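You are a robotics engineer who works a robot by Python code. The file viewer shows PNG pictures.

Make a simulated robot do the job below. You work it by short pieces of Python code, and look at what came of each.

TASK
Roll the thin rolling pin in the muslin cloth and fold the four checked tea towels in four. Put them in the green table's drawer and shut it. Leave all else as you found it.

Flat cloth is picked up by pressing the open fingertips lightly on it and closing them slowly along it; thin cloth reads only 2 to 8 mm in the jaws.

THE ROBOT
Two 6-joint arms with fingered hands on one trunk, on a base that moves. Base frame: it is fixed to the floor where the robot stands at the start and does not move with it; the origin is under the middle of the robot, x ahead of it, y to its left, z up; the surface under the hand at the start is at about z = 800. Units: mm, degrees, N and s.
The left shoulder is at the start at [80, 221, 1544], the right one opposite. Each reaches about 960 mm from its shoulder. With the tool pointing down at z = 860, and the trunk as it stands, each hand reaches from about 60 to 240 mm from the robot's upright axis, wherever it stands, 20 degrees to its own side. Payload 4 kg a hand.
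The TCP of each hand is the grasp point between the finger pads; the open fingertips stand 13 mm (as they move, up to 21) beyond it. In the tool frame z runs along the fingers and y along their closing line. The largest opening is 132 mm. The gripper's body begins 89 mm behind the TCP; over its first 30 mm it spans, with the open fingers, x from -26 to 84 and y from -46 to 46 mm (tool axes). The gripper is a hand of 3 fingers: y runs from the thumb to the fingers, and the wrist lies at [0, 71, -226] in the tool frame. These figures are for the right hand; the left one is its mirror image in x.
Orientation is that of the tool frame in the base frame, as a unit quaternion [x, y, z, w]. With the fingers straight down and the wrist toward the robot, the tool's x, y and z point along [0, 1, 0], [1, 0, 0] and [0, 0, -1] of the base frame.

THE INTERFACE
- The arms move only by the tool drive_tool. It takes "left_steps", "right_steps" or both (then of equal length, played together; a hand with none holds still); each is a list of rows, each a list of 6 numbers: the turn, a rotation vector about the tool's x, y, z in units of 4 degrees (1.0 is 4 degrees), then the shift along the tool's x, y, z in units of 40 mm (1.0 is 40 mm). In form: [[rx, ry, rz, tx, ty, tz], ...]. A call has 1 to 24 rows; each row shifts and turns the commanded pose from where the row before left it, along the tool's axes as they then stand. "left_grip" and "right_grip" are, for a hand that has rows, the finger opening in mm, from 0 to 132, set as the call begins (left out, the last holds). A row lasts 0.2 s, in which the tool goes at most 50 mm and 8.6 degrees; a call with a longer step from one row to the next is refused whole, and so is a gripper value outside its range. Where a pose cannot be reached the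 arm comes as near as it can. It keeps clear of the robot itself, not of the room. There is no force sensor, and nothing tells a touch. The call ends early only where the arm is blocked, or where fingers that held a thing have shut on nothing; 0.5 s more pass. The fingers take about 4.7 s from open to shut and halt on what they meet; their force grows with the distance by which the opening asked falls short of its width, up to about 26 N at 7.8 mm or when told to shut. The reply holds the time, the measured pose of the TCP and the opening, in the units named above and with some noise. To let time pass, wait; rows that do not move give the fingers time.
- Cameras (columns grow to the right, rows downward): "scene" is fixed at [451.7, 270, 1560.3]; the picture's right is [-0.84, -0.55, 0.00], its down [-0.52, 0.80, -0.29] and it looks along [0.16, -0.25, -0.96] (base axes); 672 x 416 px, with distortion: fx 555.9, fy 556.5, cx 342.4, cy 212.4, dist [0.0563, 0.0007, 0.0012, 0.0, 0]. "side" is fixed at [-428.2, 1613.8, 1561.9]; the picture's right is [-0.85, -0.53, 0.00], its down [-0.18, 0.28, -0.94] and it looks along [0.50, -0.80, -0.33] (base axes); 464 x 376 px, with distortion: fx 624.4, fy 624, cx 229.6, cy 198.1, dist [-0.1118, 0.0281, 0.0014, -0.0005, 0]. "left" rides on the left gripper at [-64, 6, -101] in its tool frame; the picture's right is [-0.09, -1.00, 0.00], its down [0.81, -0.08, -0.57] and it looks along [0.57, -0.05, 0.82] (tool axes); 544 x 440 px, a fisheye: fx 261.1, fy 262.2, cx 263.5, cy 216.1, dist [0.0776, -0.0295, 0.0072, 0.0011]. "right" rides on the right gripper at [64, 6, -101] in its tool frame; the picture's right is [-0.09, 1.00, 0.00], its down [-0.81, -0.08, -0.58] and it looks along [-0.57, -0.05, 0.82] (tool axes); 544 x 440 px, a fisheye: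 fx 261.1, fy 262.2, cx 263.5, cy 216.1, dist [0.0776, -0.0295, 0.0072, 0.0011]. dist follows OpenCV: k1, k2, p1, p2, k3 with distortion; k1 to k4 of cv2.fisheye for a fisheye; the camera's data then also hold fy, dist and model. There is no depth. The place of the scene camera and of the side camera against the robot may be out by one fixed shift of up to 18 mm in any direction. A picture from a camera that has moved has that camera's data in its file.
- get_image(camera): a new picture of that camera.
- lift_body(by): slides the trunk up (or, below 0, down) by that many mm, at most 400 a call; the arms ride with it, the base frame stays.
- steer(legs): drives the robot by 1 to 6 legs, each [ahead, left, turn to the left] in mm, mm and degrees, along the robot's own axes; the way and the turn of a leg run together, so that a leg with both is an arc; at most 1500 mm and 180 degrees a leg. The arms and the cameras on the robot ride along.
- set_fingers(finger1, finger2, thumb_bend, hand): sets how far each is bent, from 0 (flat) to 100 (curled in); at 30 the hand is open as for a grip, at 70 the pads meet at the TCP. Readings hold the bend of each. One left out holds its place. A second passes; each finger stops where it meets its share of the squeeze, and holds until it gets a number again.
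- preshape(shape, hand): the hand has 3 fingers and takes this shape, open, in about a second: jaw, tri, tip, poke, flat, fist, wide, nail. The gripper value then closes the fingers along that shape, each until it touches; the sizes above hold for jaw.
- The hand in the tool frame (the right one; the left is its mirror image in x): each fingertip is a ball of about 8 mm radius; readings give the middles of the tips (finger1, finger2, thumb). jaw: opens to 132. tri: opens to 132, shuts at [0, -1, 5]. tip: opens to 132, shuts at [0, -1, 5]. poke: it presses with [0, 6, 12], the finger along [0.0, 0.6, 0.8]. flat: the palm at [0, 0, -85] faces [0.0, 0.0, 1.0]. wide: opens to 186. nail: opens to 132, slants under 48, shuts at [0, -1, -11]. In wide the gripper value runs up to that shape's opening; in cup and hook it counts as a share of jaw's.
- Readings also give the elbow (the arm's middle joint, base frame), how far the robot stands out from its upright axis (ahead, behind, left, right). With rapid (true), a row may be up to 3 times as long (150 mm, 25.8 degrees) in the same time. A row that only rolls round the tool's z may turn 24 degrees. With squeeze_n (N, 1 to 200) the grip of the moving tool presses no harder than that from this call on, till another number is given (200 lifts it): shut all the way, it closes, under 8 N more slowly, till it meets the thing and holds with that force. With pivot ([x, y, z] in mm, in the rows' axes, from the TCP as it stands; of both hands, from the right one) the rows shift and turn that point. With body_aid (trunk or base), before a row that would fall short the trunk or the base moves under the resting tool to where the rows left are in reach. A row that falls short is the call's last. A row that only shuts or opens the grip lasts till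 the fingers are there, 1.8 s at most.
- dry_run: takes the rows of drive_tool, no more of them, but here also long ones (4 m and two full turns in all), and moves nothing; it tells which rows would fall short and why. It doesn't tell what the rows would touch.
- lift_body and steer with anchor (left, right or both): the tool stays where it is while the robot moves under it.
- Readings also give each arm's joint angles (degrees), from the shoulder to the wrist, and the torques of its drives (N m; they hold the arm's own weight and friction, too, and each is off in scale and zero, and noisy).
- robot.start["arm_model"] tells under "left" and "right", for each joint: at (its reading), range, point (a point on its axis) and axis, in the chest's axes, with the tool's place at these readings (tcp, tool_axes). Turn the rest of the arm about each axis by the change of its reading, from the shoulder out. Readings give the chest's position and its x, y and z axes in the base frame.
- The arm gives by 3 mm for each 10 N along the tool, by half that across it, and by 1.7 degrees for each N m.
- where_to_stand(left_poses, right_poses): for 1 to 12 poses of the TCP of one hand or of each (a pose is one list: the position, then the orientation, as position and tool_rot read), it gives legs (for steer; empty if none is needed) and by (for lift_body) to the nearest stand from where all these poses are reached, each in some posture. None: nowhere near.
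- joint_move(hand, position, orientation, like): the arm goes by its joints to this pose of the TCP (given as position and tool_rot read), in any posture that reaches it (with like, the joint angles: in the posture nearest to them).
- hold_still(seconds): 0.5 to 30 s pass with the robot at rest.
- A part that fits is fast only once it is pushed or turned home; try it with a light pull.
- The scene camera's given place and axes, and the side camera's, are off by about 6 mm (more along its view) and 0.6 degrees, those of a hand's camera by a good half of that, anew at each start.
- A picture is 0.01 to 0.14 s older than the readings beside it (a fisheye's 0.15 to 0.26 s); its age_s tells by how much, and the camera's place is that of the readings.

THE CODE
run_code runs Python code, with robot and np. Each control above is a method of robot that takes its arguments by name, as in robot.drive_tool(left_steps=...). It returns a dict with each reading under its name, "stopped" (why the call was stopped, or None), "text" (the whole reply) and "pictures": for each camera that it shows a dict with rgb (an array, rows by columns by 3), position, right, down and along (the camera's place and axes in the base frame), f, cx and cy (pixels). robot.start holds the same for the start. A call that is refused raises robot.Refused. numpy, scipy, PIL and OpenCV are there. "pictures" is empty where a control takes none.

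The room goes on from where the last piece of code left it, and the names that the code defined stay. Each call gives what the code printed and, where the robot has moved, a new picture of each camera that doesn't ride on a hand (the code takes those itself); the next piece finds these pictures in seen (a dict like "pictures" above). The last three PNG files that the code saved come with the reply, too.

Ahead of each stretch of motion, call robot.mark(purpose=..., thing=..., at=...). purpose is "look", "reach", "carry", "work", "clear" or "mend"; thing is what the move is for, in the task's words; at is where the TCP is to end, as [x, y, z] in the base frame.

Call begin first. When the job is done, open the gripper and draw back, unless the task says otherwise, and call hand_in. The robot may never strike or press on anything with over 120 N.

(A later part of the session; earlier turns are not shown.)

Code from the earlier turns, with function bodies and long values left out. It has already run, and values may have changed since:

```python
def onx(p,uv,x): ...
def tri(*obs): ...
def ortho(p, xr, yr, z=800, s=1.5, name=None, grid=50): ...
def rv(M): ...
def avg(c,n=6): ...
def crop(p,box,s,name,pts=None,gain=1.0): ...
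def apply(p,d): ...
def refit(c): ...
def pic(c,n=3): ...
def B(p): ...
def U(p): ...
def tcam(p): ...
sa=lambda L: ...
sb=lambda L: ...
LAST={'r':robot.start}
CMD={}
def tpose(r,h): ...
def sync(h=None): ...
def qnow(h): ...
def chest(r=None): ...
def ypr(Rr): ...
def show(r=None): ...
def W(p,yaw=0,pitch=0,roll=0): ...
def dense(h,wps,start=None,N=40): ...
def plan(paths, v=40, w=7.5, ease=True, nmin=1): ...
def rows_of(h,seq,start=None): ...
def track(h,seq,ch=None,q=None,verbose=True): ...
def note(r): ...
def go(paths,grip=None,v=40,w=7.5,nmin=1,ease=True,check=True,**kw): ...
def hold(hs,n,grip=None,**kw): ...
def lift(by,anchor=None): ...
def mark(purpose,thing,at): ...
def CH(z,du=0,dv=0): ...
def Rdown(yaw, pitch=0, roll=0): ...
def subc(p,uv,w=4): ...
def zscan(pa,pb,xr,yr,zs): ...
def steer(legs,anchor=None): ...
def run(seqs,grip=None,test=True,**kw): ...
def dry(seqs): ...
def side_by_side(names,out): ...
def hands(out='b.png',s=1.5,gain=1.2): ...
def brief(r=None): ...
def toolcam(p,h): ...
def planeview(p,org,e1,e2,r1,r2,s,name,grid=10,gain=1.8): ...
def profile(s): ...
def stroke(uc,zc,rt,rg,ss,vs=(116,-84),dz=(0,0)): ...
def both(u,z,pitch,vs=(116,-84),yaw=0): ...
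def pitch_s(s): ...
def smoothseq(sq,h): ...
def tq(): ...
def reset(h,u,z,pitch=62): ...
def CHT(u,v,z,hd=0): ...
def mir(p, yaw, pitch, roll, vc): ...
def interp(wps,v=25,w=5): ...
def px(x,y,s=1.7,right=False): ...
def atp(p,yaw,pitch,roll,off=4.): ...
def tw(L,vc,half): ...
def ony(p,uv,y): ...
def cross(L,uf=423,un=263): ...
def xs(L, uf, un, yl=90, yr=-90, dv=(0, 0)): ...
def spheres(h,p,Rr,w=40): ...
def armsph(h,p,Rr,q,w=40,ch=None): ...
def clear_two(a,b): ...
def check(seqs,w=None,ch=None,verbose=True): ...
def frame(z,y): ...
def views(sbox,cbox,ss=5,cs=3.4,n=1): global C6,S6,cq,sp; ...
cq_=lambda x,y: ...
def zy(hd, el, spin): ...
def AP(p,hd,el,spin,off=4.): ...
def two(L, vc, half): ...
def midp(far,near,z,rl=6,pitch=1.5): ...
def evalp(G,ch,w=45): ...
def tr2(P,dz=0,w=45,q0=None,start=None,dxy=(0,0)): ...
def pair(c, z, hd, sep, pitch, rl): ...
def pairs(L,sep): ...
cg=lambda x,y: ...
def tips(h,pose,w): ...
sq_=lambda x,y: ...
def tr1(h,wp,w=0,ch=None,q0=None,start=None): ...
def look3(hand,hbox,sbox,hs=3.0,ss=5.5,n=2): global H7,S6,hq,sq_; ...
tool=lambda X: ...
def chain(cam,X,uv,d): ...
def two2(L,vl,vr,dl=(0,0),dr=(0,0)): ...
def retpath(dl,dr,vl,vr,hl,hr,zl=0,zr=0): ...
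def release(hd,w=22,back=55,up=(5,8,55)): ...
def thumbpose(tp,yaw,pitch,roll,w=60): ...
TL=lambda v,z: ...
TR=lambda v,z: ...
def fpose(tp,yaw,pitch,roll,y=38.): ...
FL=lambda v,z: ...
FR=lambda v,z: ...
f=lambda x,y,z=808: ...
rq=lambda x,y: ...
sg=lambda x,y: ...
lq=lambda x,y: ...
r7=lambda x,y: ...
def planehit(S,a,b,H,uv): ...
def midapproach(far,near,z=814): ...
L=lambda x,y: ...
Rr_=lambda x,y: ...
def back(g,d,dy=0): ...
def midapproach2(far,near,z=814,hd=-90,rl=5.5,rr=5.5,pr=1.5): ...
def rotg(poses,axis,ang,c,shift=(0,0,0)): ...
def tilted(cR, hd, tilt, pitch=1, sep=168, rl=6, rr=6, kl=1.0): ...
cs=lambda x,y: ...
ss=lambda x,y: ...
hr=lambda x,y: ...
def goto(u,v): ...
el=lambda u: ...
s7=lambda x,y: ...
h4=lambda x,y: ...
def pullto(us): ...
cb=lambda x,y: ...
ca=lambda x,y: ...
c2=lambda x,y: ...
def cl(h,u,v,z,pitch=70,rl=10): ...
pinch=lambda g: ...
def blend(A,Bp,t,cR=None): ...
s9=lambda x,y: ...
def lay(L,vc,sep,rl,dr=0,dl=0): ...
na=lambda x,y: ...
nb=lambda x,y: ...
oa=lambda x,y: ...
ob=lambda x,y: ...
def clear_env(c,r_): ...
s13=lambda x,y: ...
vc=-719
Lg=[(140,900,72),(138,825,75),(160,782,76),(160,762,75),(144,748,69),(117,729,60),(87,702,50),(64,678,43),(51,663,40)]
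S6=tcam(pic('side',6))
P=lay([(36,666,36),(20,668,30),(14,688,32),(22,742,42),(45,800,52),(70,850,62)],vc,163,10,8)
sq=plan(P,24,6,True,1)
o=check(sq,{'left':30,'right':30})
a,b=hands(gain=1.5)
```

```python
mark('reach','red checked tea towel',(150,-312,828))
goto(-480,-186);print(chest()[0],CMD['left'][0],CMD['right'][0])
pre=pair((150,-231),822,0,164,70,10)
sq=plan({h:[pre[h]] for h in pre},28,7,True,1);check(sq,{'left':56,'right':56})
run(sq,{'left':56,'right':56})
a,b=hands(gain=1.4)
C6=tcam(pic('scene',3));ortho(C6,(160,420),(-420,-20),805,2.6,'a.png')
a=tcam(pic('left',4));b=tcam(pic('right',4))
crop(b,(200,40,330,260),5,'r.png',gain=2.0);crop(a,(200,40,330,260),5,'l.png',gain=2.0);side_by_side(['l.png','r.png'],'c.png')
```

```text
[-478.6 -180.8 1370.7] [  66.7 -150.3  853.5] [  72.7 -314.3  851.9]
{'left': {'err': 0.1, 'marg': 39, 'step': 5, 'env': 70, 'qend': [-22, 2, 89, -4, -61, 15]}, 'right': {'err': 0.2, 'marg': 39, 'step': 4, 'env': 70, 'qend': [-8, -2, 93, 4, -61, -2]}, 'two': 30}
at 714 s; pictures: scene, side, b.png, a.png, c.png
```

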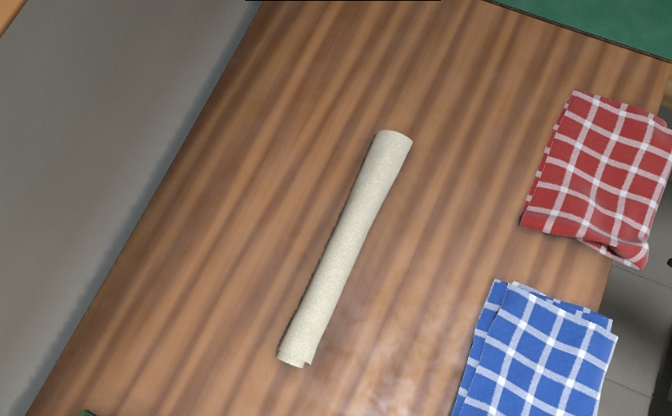

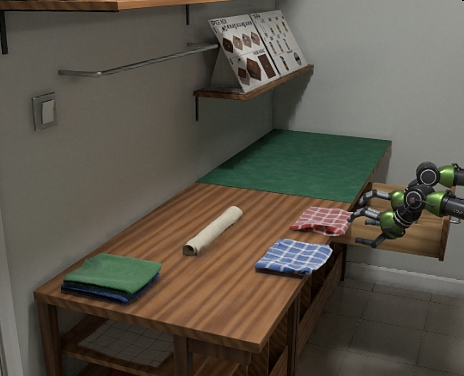

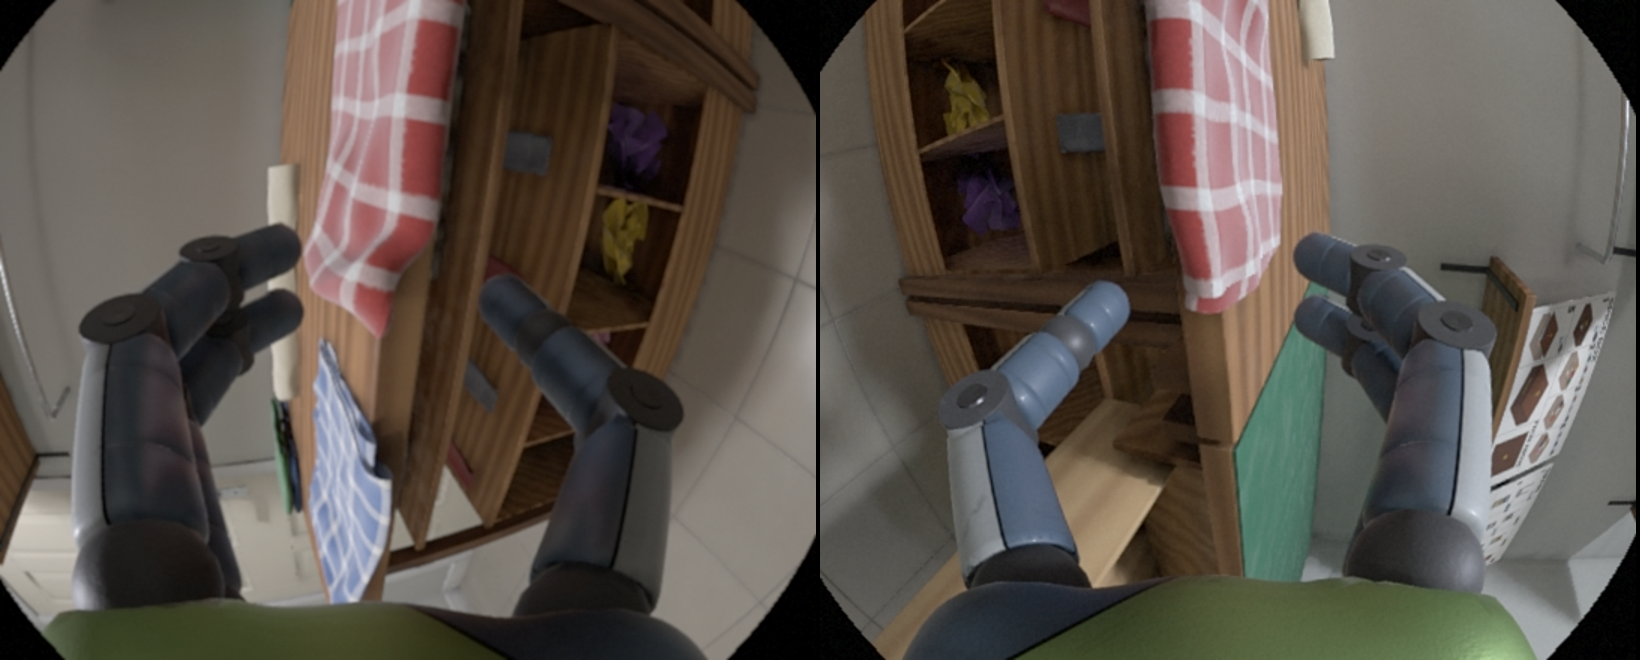

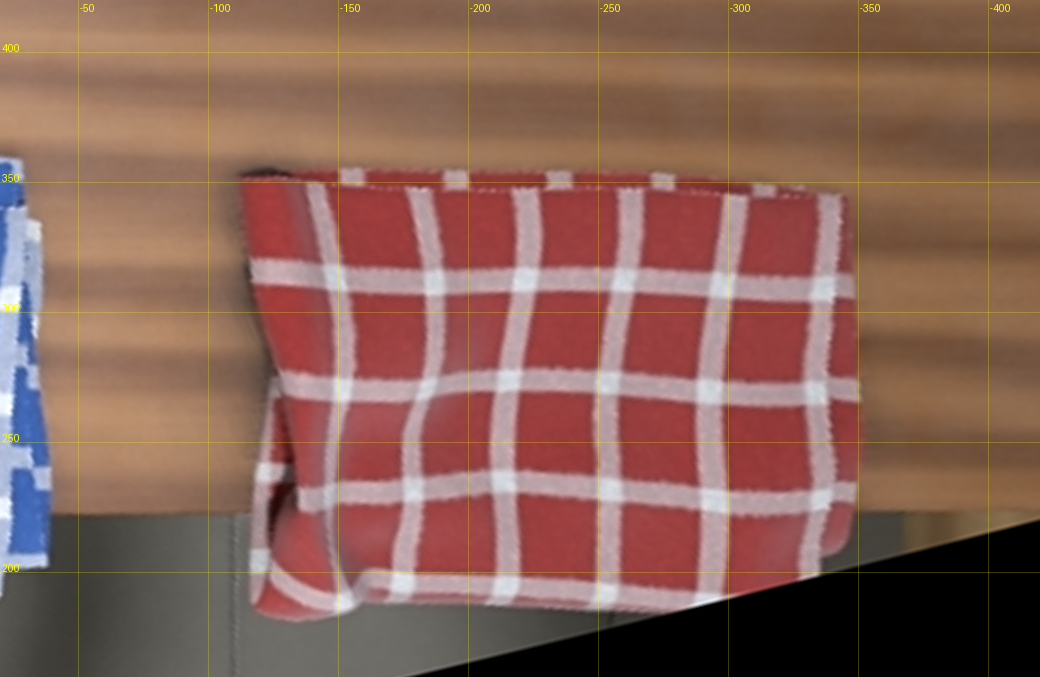

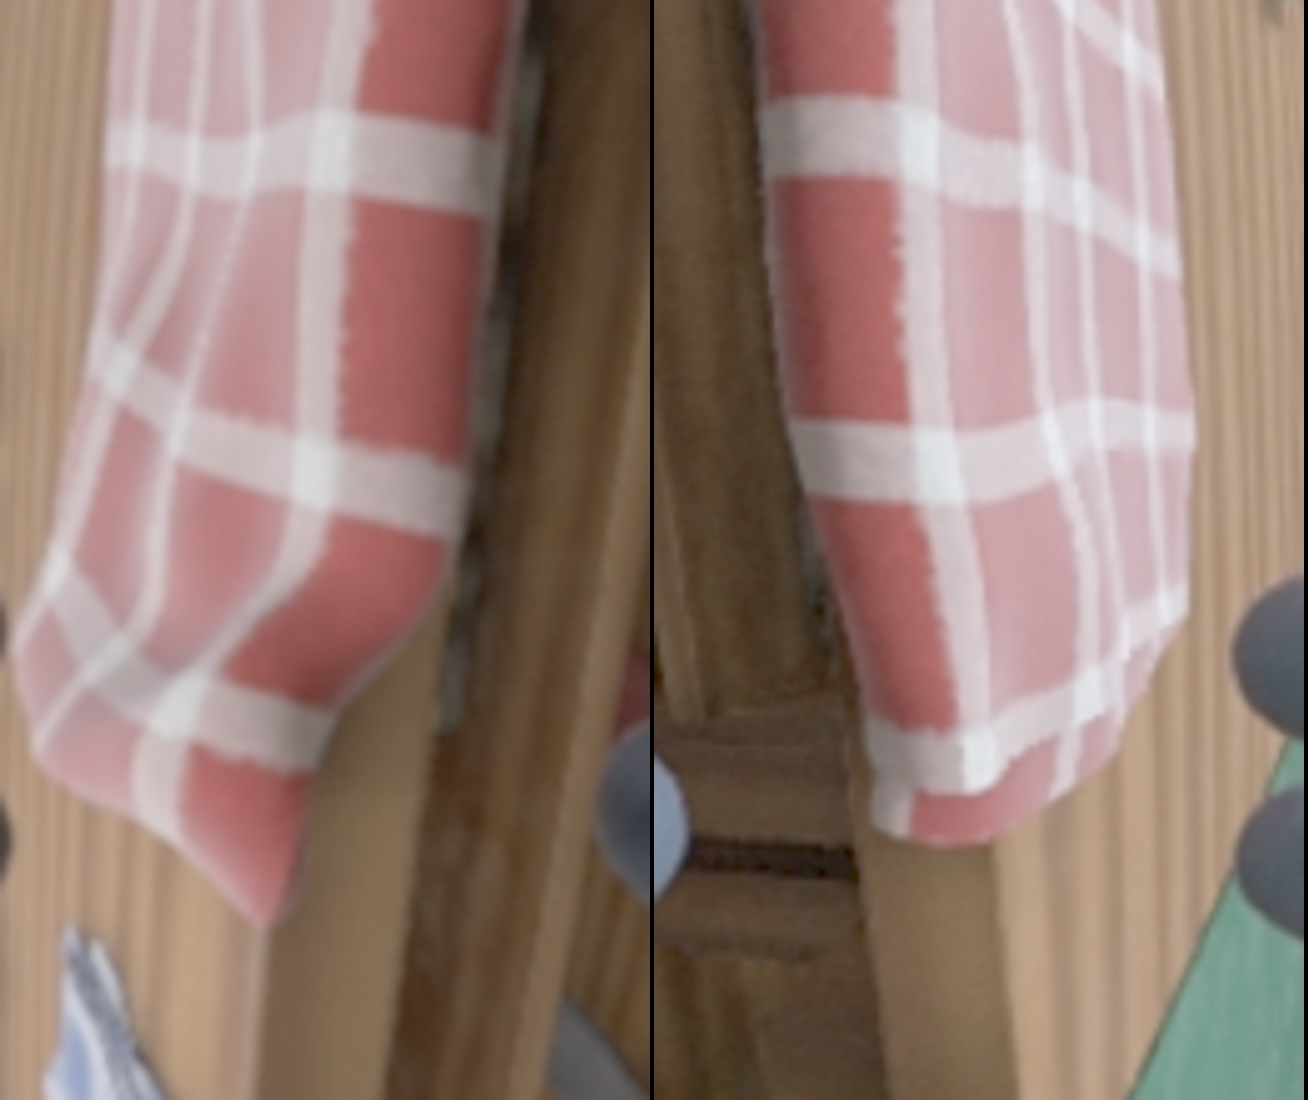

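```python
ka=lambda x,y:(200+x/5-.5,40+y/5-.5);kb=lambda x,y:(200+(x-654)/5-.5,40+y/5-.5)
for u_ in(195,205):print(onx(a,ka(330,740),u_),onx(a,ka(465,510),u_),onx(b,kb(797,460),u_),onx(b,kb(840,640),u_))
P={h:[cl(h,180,v_,808,74),cl(h,212,v_,807,76),cl(h,220,v_,814,76)] for h,v_ in(('left',-149),('right',-311))}
sq=plan(P,16,7,True,1);check(sq,{'left':56,'right':56});print(tips('left',P['left'][1],56)[2],tips('left',P['left'][2],56)[2])
mark('reach','red checked tea towel',P['right'][-1][0])
run(sq);a,b=hands(gain=1.4)
```

```text
[[ 195.  -137.8  800.8]] [[ 195.  -168.9  785.1]] [[ 195.  -285.8  783.7]] [[ 195.  -309.9  786.8]]
[[ 205.  -134.1  796.5]] [[ 205.  -167.3  779.8]] [[ 205.  -287.   778.2]] [[ 205.  -312.7  781.4]]
{'left': {'err': 0.3, 'marg': 56, 'step': 4, 'env': 3, 'qend': [-20, 11, 73, -5, -48, 13]}, 'right': {'err': 0.3, 'marg': 56, 'step': 4, 'env': 3, 'qend': [-7, 7, 78, 5, -49, -4]}, 'two': 29}
[ 203. -149.  772.] [ 211. -149.  779.]
at 716 s; pictures: scene, side, b.png
```

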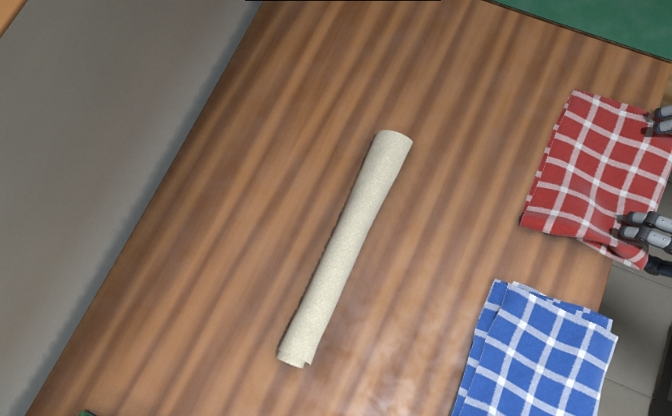

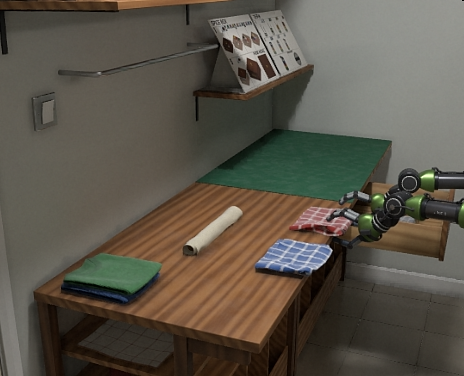

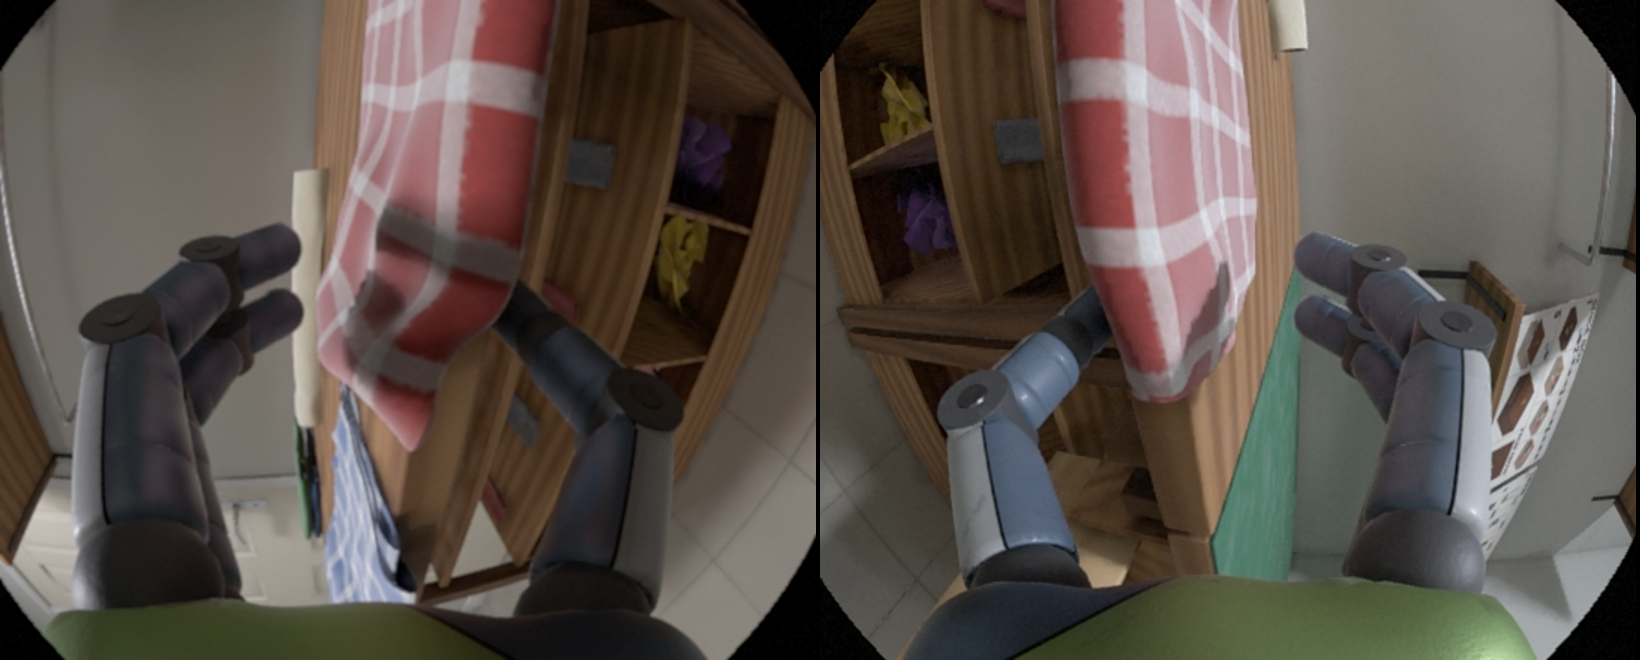

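```python
mark('work','red checked tea towel',(218,-311,824))
sq={h:[cl(h,220-1.5*t,v_,814+10*t,76) for t in(.25,.5,.75,1)] for h,v_ in(('left',-149),('right',-311))}
run(sq,{'left':0,'right':0})
r=hold(['left','right'],3);print(r['left_width'],r['right_width'])
if max(r['left_width'],r['right_width'])>10:r=hold(['left','right'],3);print(r['left_width'],r['right_width'])
a,b=hands(gain=1.4)
```

```text
12.1 11.7
12.1 5.3
at 722 s; pictures: scene, side, b.png
```

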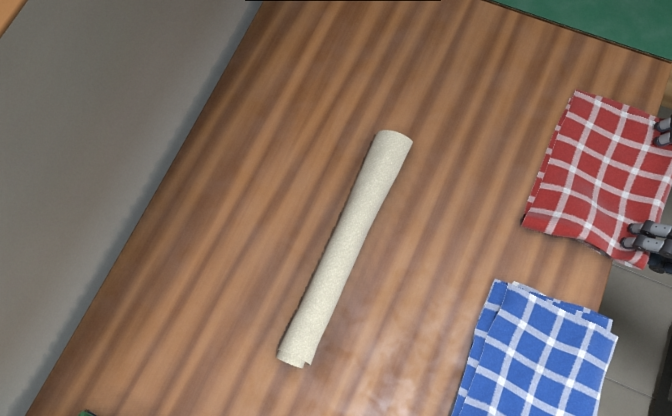

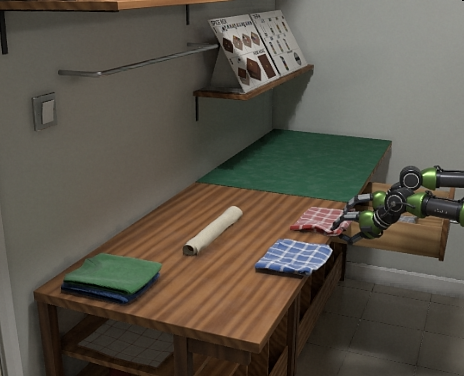

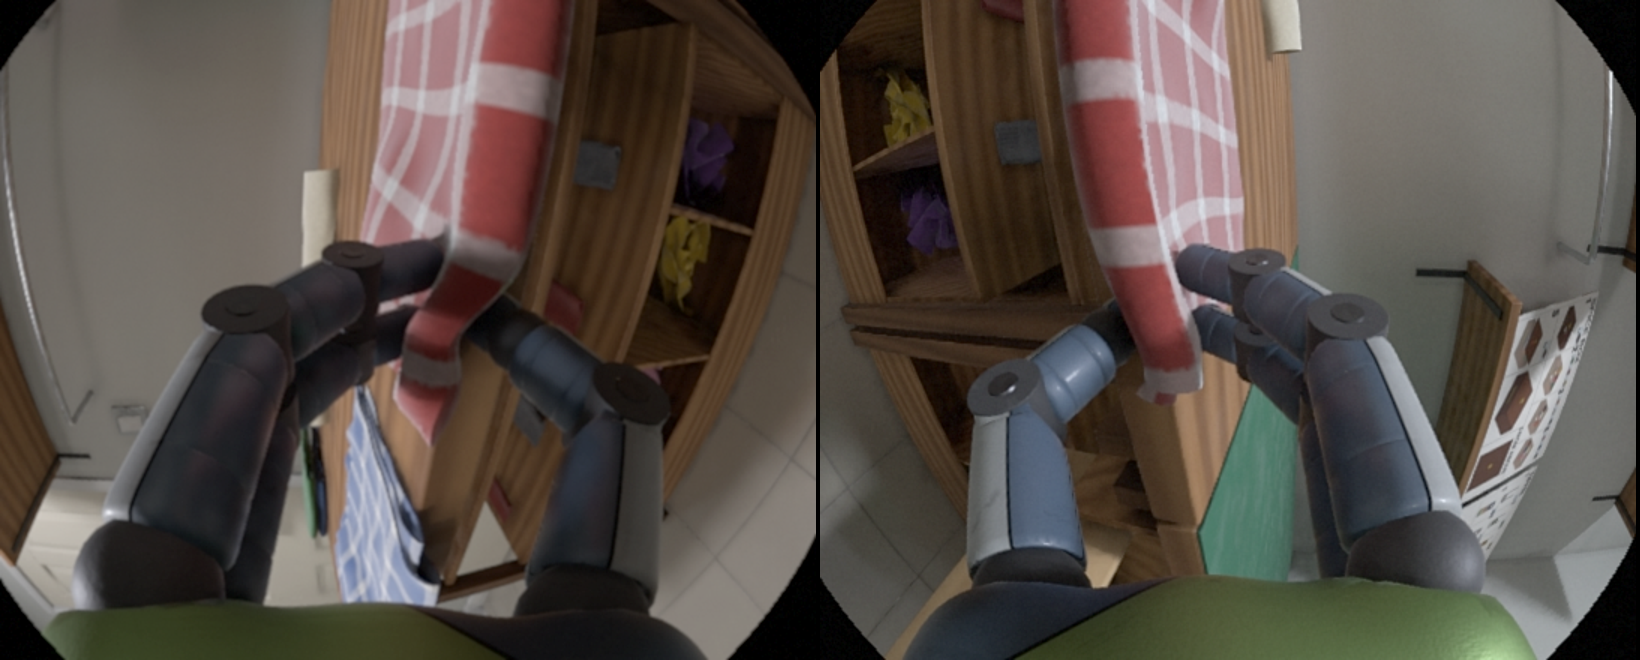

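```python
import inspect, time
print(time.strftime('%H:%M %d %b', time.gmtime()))
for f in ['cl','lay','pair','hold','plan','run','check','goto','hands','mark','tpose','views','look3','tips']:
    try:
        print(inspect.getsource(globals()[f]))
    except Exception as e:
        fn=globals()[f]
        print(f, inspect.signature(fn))
for h in ['left','right']:
    print(h, tpose(h))
print(chest())
hands()
```

```text
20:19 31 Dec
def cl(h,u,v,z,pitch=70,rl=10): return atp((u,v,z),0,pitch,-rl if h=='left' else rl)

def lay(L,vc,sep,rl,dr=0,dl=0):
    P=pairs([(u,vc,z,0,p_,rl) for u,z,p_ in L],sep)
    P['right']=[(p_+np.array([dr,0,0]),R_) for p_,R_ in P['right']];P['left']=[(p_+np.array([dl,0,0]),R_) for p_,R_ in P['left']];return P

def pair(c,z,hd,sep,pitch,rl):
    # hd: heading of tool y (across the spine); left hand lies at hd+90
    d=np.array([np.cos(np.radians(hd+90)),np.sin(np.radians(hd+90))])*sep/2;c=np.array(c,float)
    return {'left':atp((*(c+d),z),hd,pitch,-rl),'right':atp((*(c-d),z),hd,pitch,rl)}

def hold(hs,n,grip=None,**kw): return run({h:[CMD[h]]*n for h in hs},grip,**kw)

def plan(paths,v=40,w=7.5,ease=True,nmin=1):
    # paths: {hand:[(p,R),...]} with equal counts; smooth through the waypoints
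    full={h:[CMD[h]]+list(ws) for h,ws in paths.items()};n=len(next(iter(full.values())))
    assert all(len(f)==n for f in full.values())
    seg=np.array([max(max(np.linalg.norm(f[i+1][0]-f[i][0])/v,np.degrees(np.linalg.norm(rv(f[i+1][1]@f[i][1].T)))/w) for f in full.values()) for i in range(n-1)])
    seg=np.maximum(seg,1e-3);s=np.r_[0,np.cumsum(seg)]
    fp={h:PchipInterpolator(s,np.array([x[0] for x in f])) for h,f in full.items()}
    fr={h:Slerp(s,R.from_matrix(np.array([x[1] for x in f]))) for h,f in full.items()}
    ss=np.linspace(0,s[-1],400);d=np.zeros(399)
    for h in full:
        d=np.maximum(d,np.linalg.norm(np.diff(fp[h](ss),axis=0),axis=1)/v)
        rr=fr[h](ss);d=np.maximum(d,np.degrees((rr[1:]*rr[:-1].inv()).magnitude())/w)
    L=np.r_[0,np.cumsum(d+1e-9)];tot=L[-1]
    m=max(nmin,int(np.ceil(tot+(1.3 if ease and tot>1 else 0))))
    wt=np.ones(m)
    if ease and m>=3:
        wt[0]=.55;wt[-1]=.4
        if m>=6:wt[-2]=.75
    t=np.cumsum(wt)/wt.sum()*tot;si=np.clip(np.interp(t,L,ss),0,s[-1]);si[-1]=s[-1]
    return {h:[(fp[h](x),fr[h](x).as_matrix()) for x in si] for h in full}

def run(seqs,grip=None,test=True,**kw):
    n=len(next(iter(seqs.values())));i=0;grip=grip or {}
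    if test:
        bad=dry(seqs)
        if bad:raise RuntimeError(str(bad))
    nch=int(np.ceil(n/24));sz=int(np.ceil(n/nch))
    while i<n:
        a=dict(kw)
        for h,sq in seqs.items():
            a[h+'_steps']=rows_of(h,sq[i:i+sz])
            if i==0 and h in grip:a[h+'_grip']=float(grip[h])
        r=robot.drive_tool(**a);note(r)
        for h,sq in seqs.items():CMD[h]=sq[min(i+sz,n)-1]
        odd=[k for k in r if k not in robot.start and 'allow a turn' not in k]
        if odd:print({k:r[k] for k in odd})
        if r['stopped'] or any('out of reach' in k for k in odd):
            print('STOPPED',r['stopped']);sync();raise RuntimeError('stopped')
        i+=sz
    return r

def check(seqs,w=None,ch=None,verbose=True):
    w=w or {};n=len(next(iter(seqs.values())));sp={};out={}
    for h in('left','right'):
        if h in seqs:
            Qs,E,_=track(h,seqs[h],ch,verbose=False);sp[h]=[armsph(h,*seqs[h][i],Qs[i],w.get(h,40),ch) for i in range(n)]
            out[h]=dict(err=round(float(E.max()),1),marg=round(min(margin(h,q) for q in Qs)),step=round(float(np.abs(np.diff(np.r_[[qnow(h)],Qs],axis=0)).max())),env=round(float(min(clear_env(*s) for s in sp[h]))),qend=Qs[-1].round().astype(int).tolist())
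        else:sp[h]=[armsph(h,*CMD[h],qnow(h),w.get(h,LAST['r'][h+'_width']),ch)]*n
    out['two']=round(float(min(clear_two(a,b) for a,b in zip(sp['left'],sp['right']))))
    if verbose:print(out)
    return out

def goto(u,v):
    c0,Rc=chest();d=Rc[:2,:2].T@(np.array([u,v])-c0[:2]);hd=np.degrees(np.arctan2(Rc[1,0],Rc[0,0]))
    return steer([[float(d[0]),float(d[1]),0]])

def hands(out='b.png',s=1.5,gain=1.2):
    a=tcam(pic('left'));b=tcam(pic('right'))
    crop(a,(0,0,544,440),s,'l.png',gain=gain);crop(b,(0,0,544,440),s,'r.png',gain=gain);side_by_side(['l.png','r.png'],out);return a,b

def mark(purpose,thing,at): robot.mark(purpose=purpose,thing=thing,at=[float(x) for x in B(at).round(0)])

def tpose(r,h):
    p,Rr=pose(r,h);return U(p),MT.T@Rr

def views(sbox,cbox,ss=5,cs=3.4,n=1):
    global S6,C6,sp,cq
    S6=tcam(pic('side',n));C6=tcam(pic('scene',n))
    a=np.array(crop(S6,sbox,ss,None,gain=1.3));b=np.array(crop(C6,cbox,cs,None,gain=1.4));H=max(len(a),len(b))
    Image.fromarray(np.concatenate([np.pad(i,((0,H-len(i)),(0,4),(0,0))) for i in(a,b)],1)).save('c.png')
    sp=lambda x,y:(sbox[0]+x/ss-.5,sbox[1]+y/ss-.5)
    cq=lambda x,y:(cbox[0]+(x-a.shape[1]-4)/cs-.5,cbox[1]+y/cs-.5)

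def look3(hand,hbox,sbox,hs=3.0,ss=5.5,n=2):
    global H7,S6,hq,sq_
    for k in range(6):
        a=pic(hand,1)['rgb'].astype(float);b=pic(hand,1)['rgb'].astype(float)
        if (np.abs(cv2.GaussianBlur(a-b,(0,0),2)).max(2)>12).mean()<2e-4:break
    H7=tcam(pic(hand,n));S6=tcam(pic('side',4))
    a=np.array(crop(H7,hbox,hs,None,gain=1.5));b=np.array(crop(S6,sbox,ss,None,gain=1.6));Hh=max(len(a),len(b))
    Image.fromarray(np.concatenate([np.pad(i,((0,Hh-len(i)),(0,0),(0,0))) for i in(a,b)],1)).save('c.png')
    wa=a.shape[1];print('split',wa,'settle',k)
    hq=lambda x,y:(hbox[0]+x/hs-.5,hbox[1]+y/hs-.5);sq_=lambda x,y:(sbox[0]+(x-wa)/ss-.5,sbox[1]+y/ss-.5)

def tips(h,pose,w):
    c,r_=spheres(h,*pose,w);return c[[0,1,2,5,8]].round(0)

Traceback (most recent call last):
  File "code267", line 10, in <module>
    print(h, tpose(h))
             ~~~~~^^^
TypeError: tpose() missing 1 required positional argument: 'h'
at 722 s; pictures: none, as the robot has not moved
```

```python
r=LAST['r']
for h in ['left','right']:
    print(h, tpose(r,h)[0].round(1), CMD[h][0].round(1), r[h+'_width'])
    print({k:r[k] for k in r if k.startswith(h) and ('tip' in k or 'bend' in k or 'finger' in k)})
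print(chest())
print(list(r.keys()))
hands()
views((200,100,464,300),(150,100,600,416),3,2)
```

```text
left [ 213.5 -147.8  824.4] [ 214.7 -148.3  825. ] 12.1
{'left_bend': [76.0, 76.0, 58.0], 'left_fingertips': [[-11.7, -6.8, 1.9], [12.5, -7.2, 2.1], [-0.1, -25.3, 2.2]]}
right [ 210.4 -311.2  822.3] [ 214.7 -311.7  825. ] 5.3
{'right_bend': [75.0, 74.0, 62.0], 'right_fingertips': [[11.6, -3.2, 3.2], [-11.4, -1.8, 3.8], [-0.3, -19.7, 3.3]]}
(array([-478.3, -179. , 1370.7]), array([[ 1.,  0.,  0.],
       [-0.,  1., -0.],
       [-0.,  0.,  1.]]))
['stopped', 'text', 'time_s', 'left_position', 'left_tool_rot', 'left_width', 'left_shape', 'left_bend', 'left_fingertips', 'left_joint angles', 'left_joint torques', 'left_elbow', 'right_position', 'right_tool_rot', 'right_width', 'right_shape', 'right_bend', 'right_fingertips', 'right_joint angles', 'right_joint torques', 'right_elbow', "left joints allow a turn about the tool's z of", "right joints allow a turn about the tool's z of", 'trunk travel left (down, up)', 'robot x, y, heading', 'stands out', 'chest position', 'chest axes', 'pictures']
at 722 s; pictures: b.png, c.png
```

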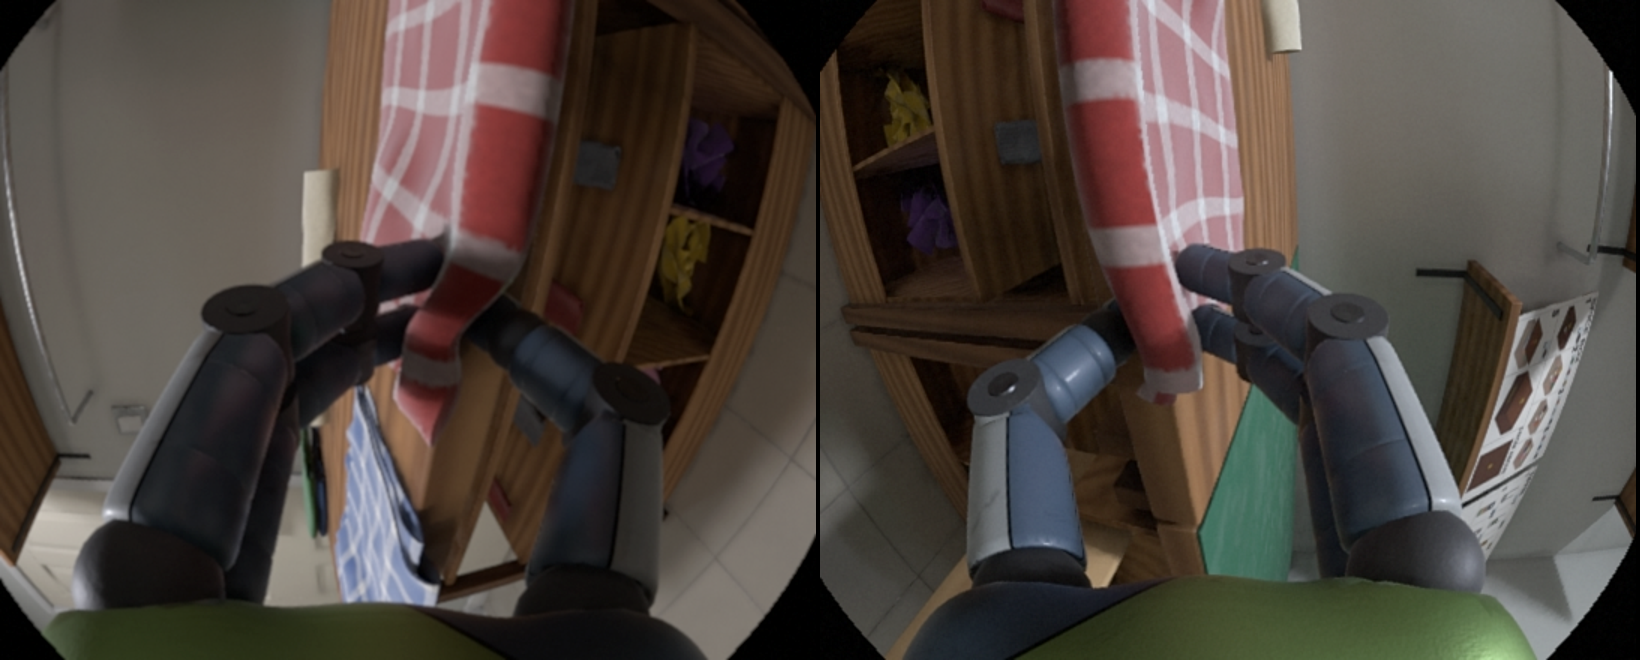

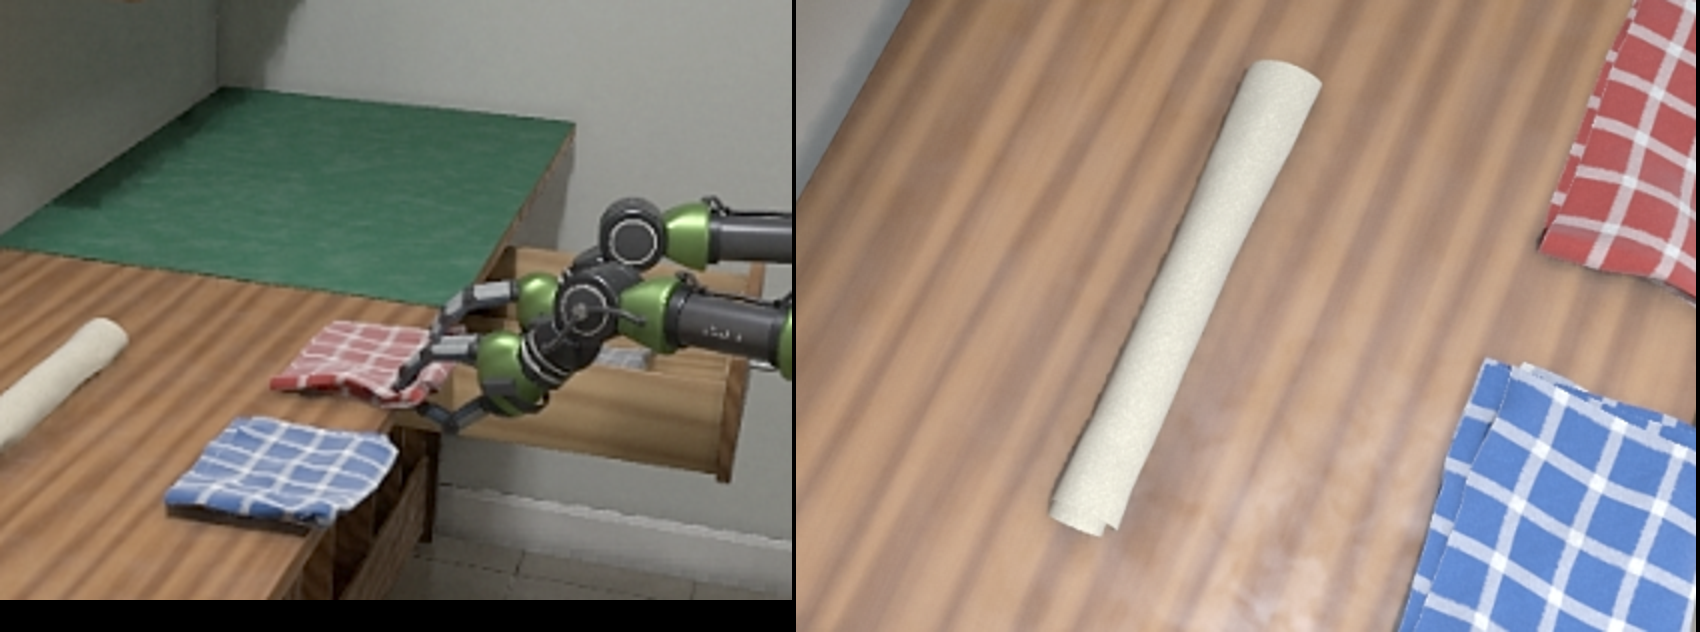

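```python
P={'left':[cl('left',211,-149,832,75),cl('left',210,-149,852,73)],'right':[cl('right',211,-311,832,75),cl('right',210,-311,852,73)]}
S=plan(P,12,4,True,3)
check(S)
mark('carry','red tea towel',(210,-230,852))
r=run(S,{'left':0,'right':0})
for h in ['left','right']:
    print(h, tpose(r,h)[0].round(1), r[h+'_width'], r[h+'_bend'], r[h+'_fingertips'])
hands()
views((200,100,464,300),(300,100,672,416),3,2)
```

```text
{'left': {'err': 0.0, 'marg': 55, 'step': 3, 'env': 7, 'qend': [-20, 10, 83, -4, -60, 12]}, 'right': {'err': 0.0, 'marg': 54, 'step': 3, 'env': 7, 'qend': [-7, 6, 87, 5, -61, -3]}, 'two': 29}
left [ 206.  -148.   852.4] 11.1 [76.0, 76.0, 59.0] [[-11.7, -6.8, 1.9], [12.5, -7.2, 2.1], [-0.9, -23.8, 1.9]]
right [ 205.7 -311.5  853.3] 4.4 [74.0, 74.0, 63.0] [[11.6, -2.7, 4.3], [-12.4, -2.0, 5.6], [-0.3, -19.7, 3.3]]
at 723 s; pictures: scene, side, b.png, c.png
```

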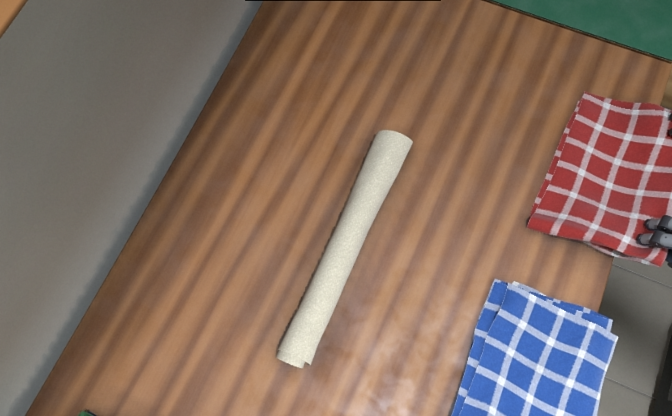

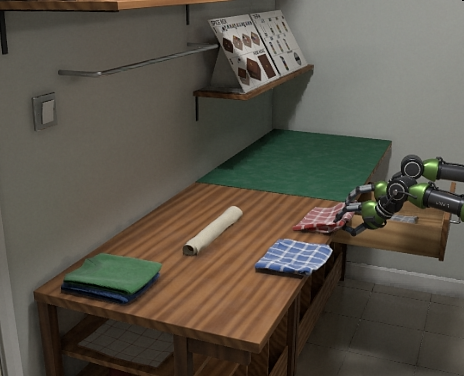

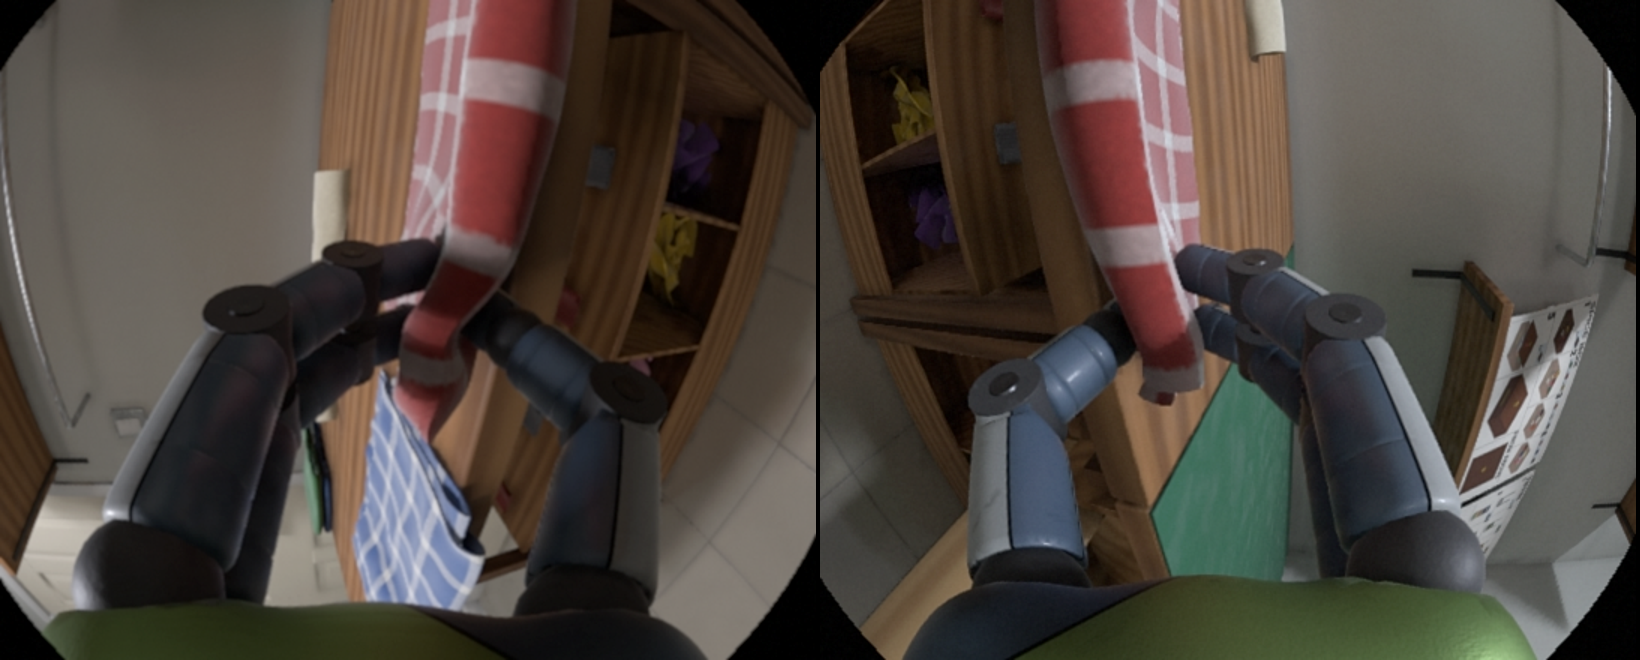

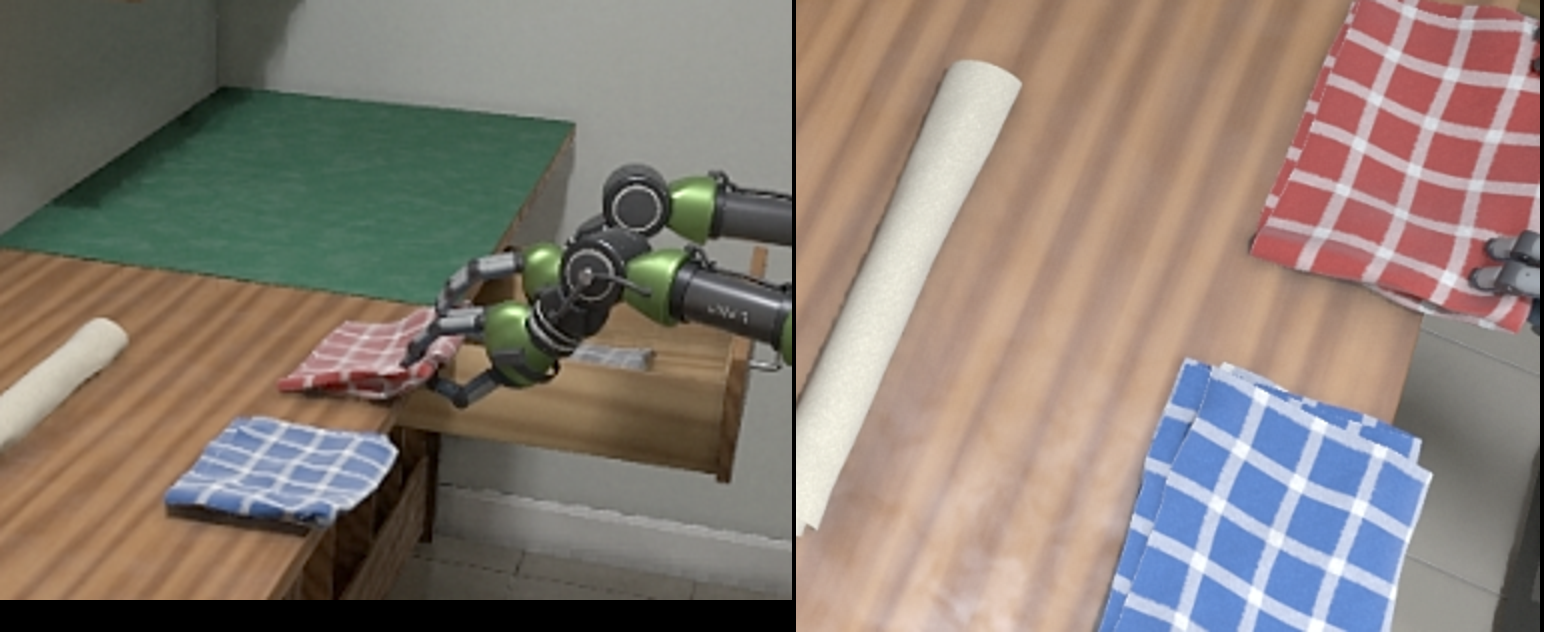

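```python
P=pairs([(225,-230,915,0,70,10),(235,-230,968,0,70,10)],162)
S=plan(P,28,6,True,3)
check(S)
mark('carry','red tea towel',(235,-230,968))
r=run(S)
r=hold(['left','right'],2)
for h in ['left','right']:
    print(h, tpose(r,h)[0].round(1), r[h+'_width'], r[h+'_bend'], r[h+'_fingertips'])
hands()
views((260,130,420,260),(400,50,672,416),5,2,2)
```

```text
{'left': {'err': 0.1, 'marg': 34, 'step': 5, 'env': 32, 'qend': [-18, 16, 95, -2, -81, 10]}, 'right': {'err': 0.1, 'marg': 32, 'step': 6, 'env': 32, 'qend': [-6, 13, 100, 5, -83, -2]}, 'two': 29}
left [ 230.9 -148.2  968.8] 11.4 [76.0, 76.0, 58.0] [[-11.7, -6.8, 1.9], [12.5, -7.2, 2.1], [-0.9, -23.8, 1.9]]
right [ 231.3 -310.5  969.1] 4.4 [74.0, 74.0, 63.0] [[11.6, -2.7, 4.3], [-12.4, -2.0, 5.6], [-0.3, -19.7, 3.3]]
at 727 s; pictures: scene, side, b.png, c.png
```

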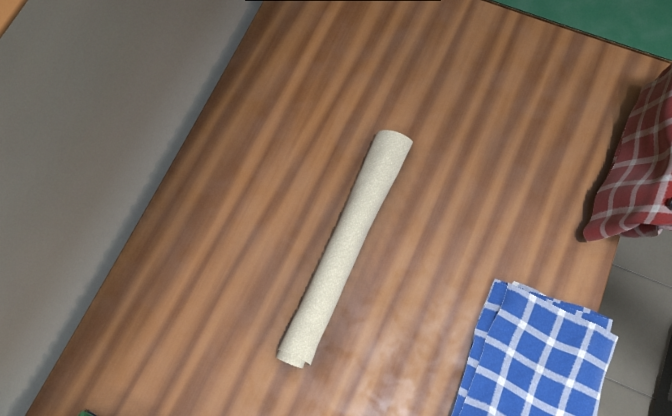

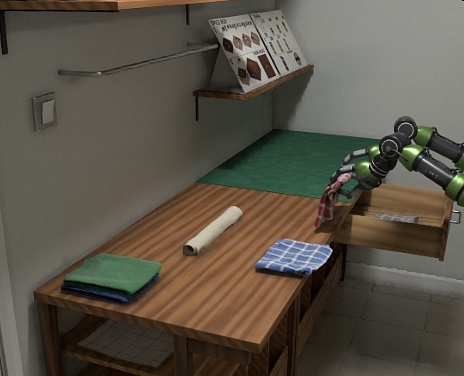

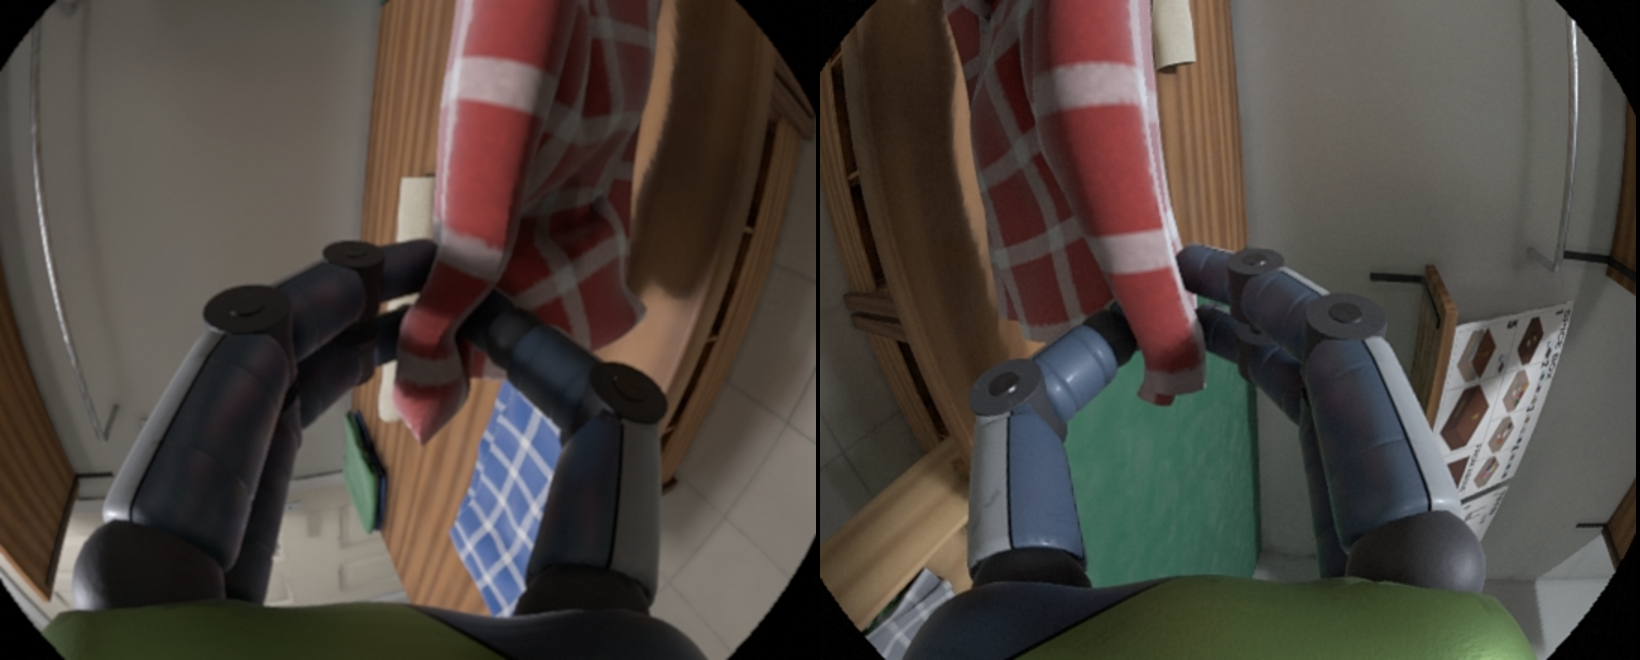

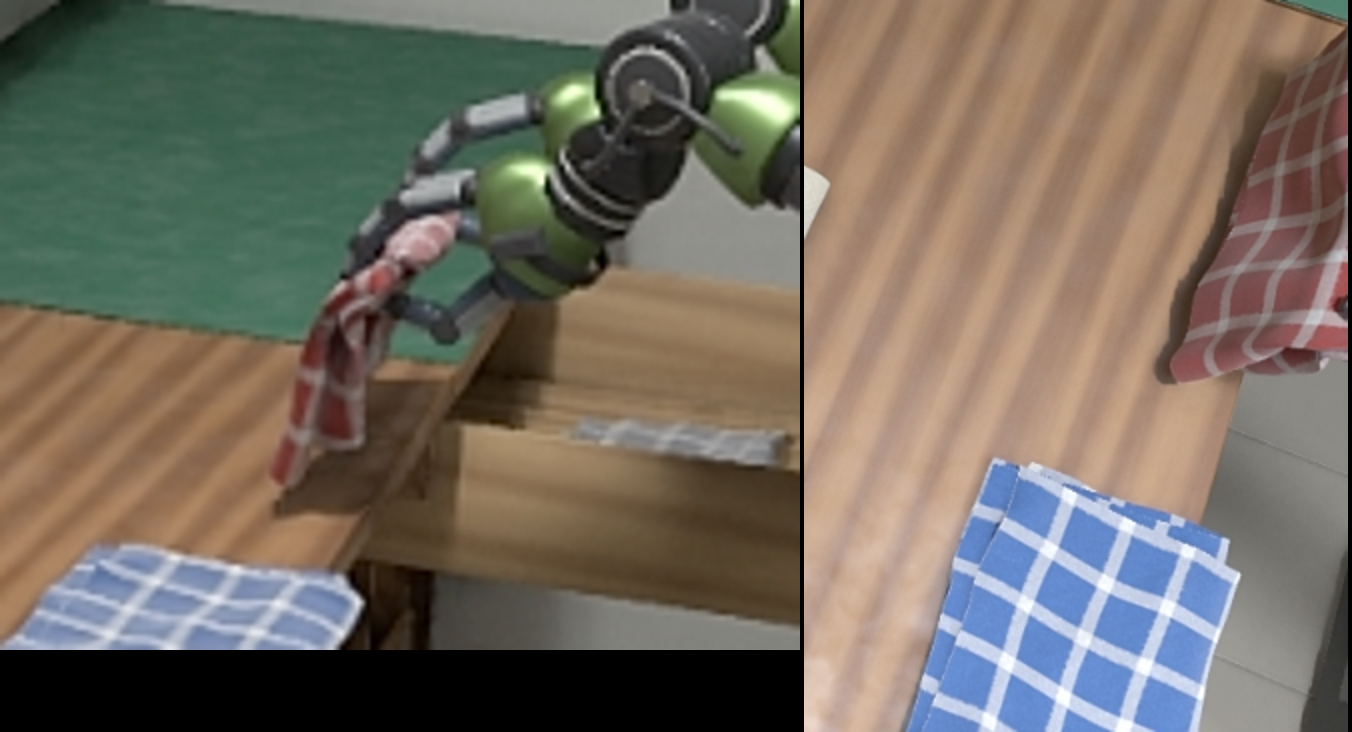

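```python
a,b=hands()
S6=tcam(pic('side',4));C6=tcam(pic('scene',2))
print('outer L',tri([(S6,(316,226.5)),(C6,(585.5,240))]) if False else '')
crop(S6,(295,160,375,245),10,'s.png',gain=1.5)
crop(a,(280,0,460,260),3.3,'l.png',gain=2.0);crop(b,(60,0,240,260),3.3,'r.png',gain=2.0);side_by_side(['s.png','l.png','r.png'],'b.png')
```

```text
outer L
at 727 s; pictures: b.png
```

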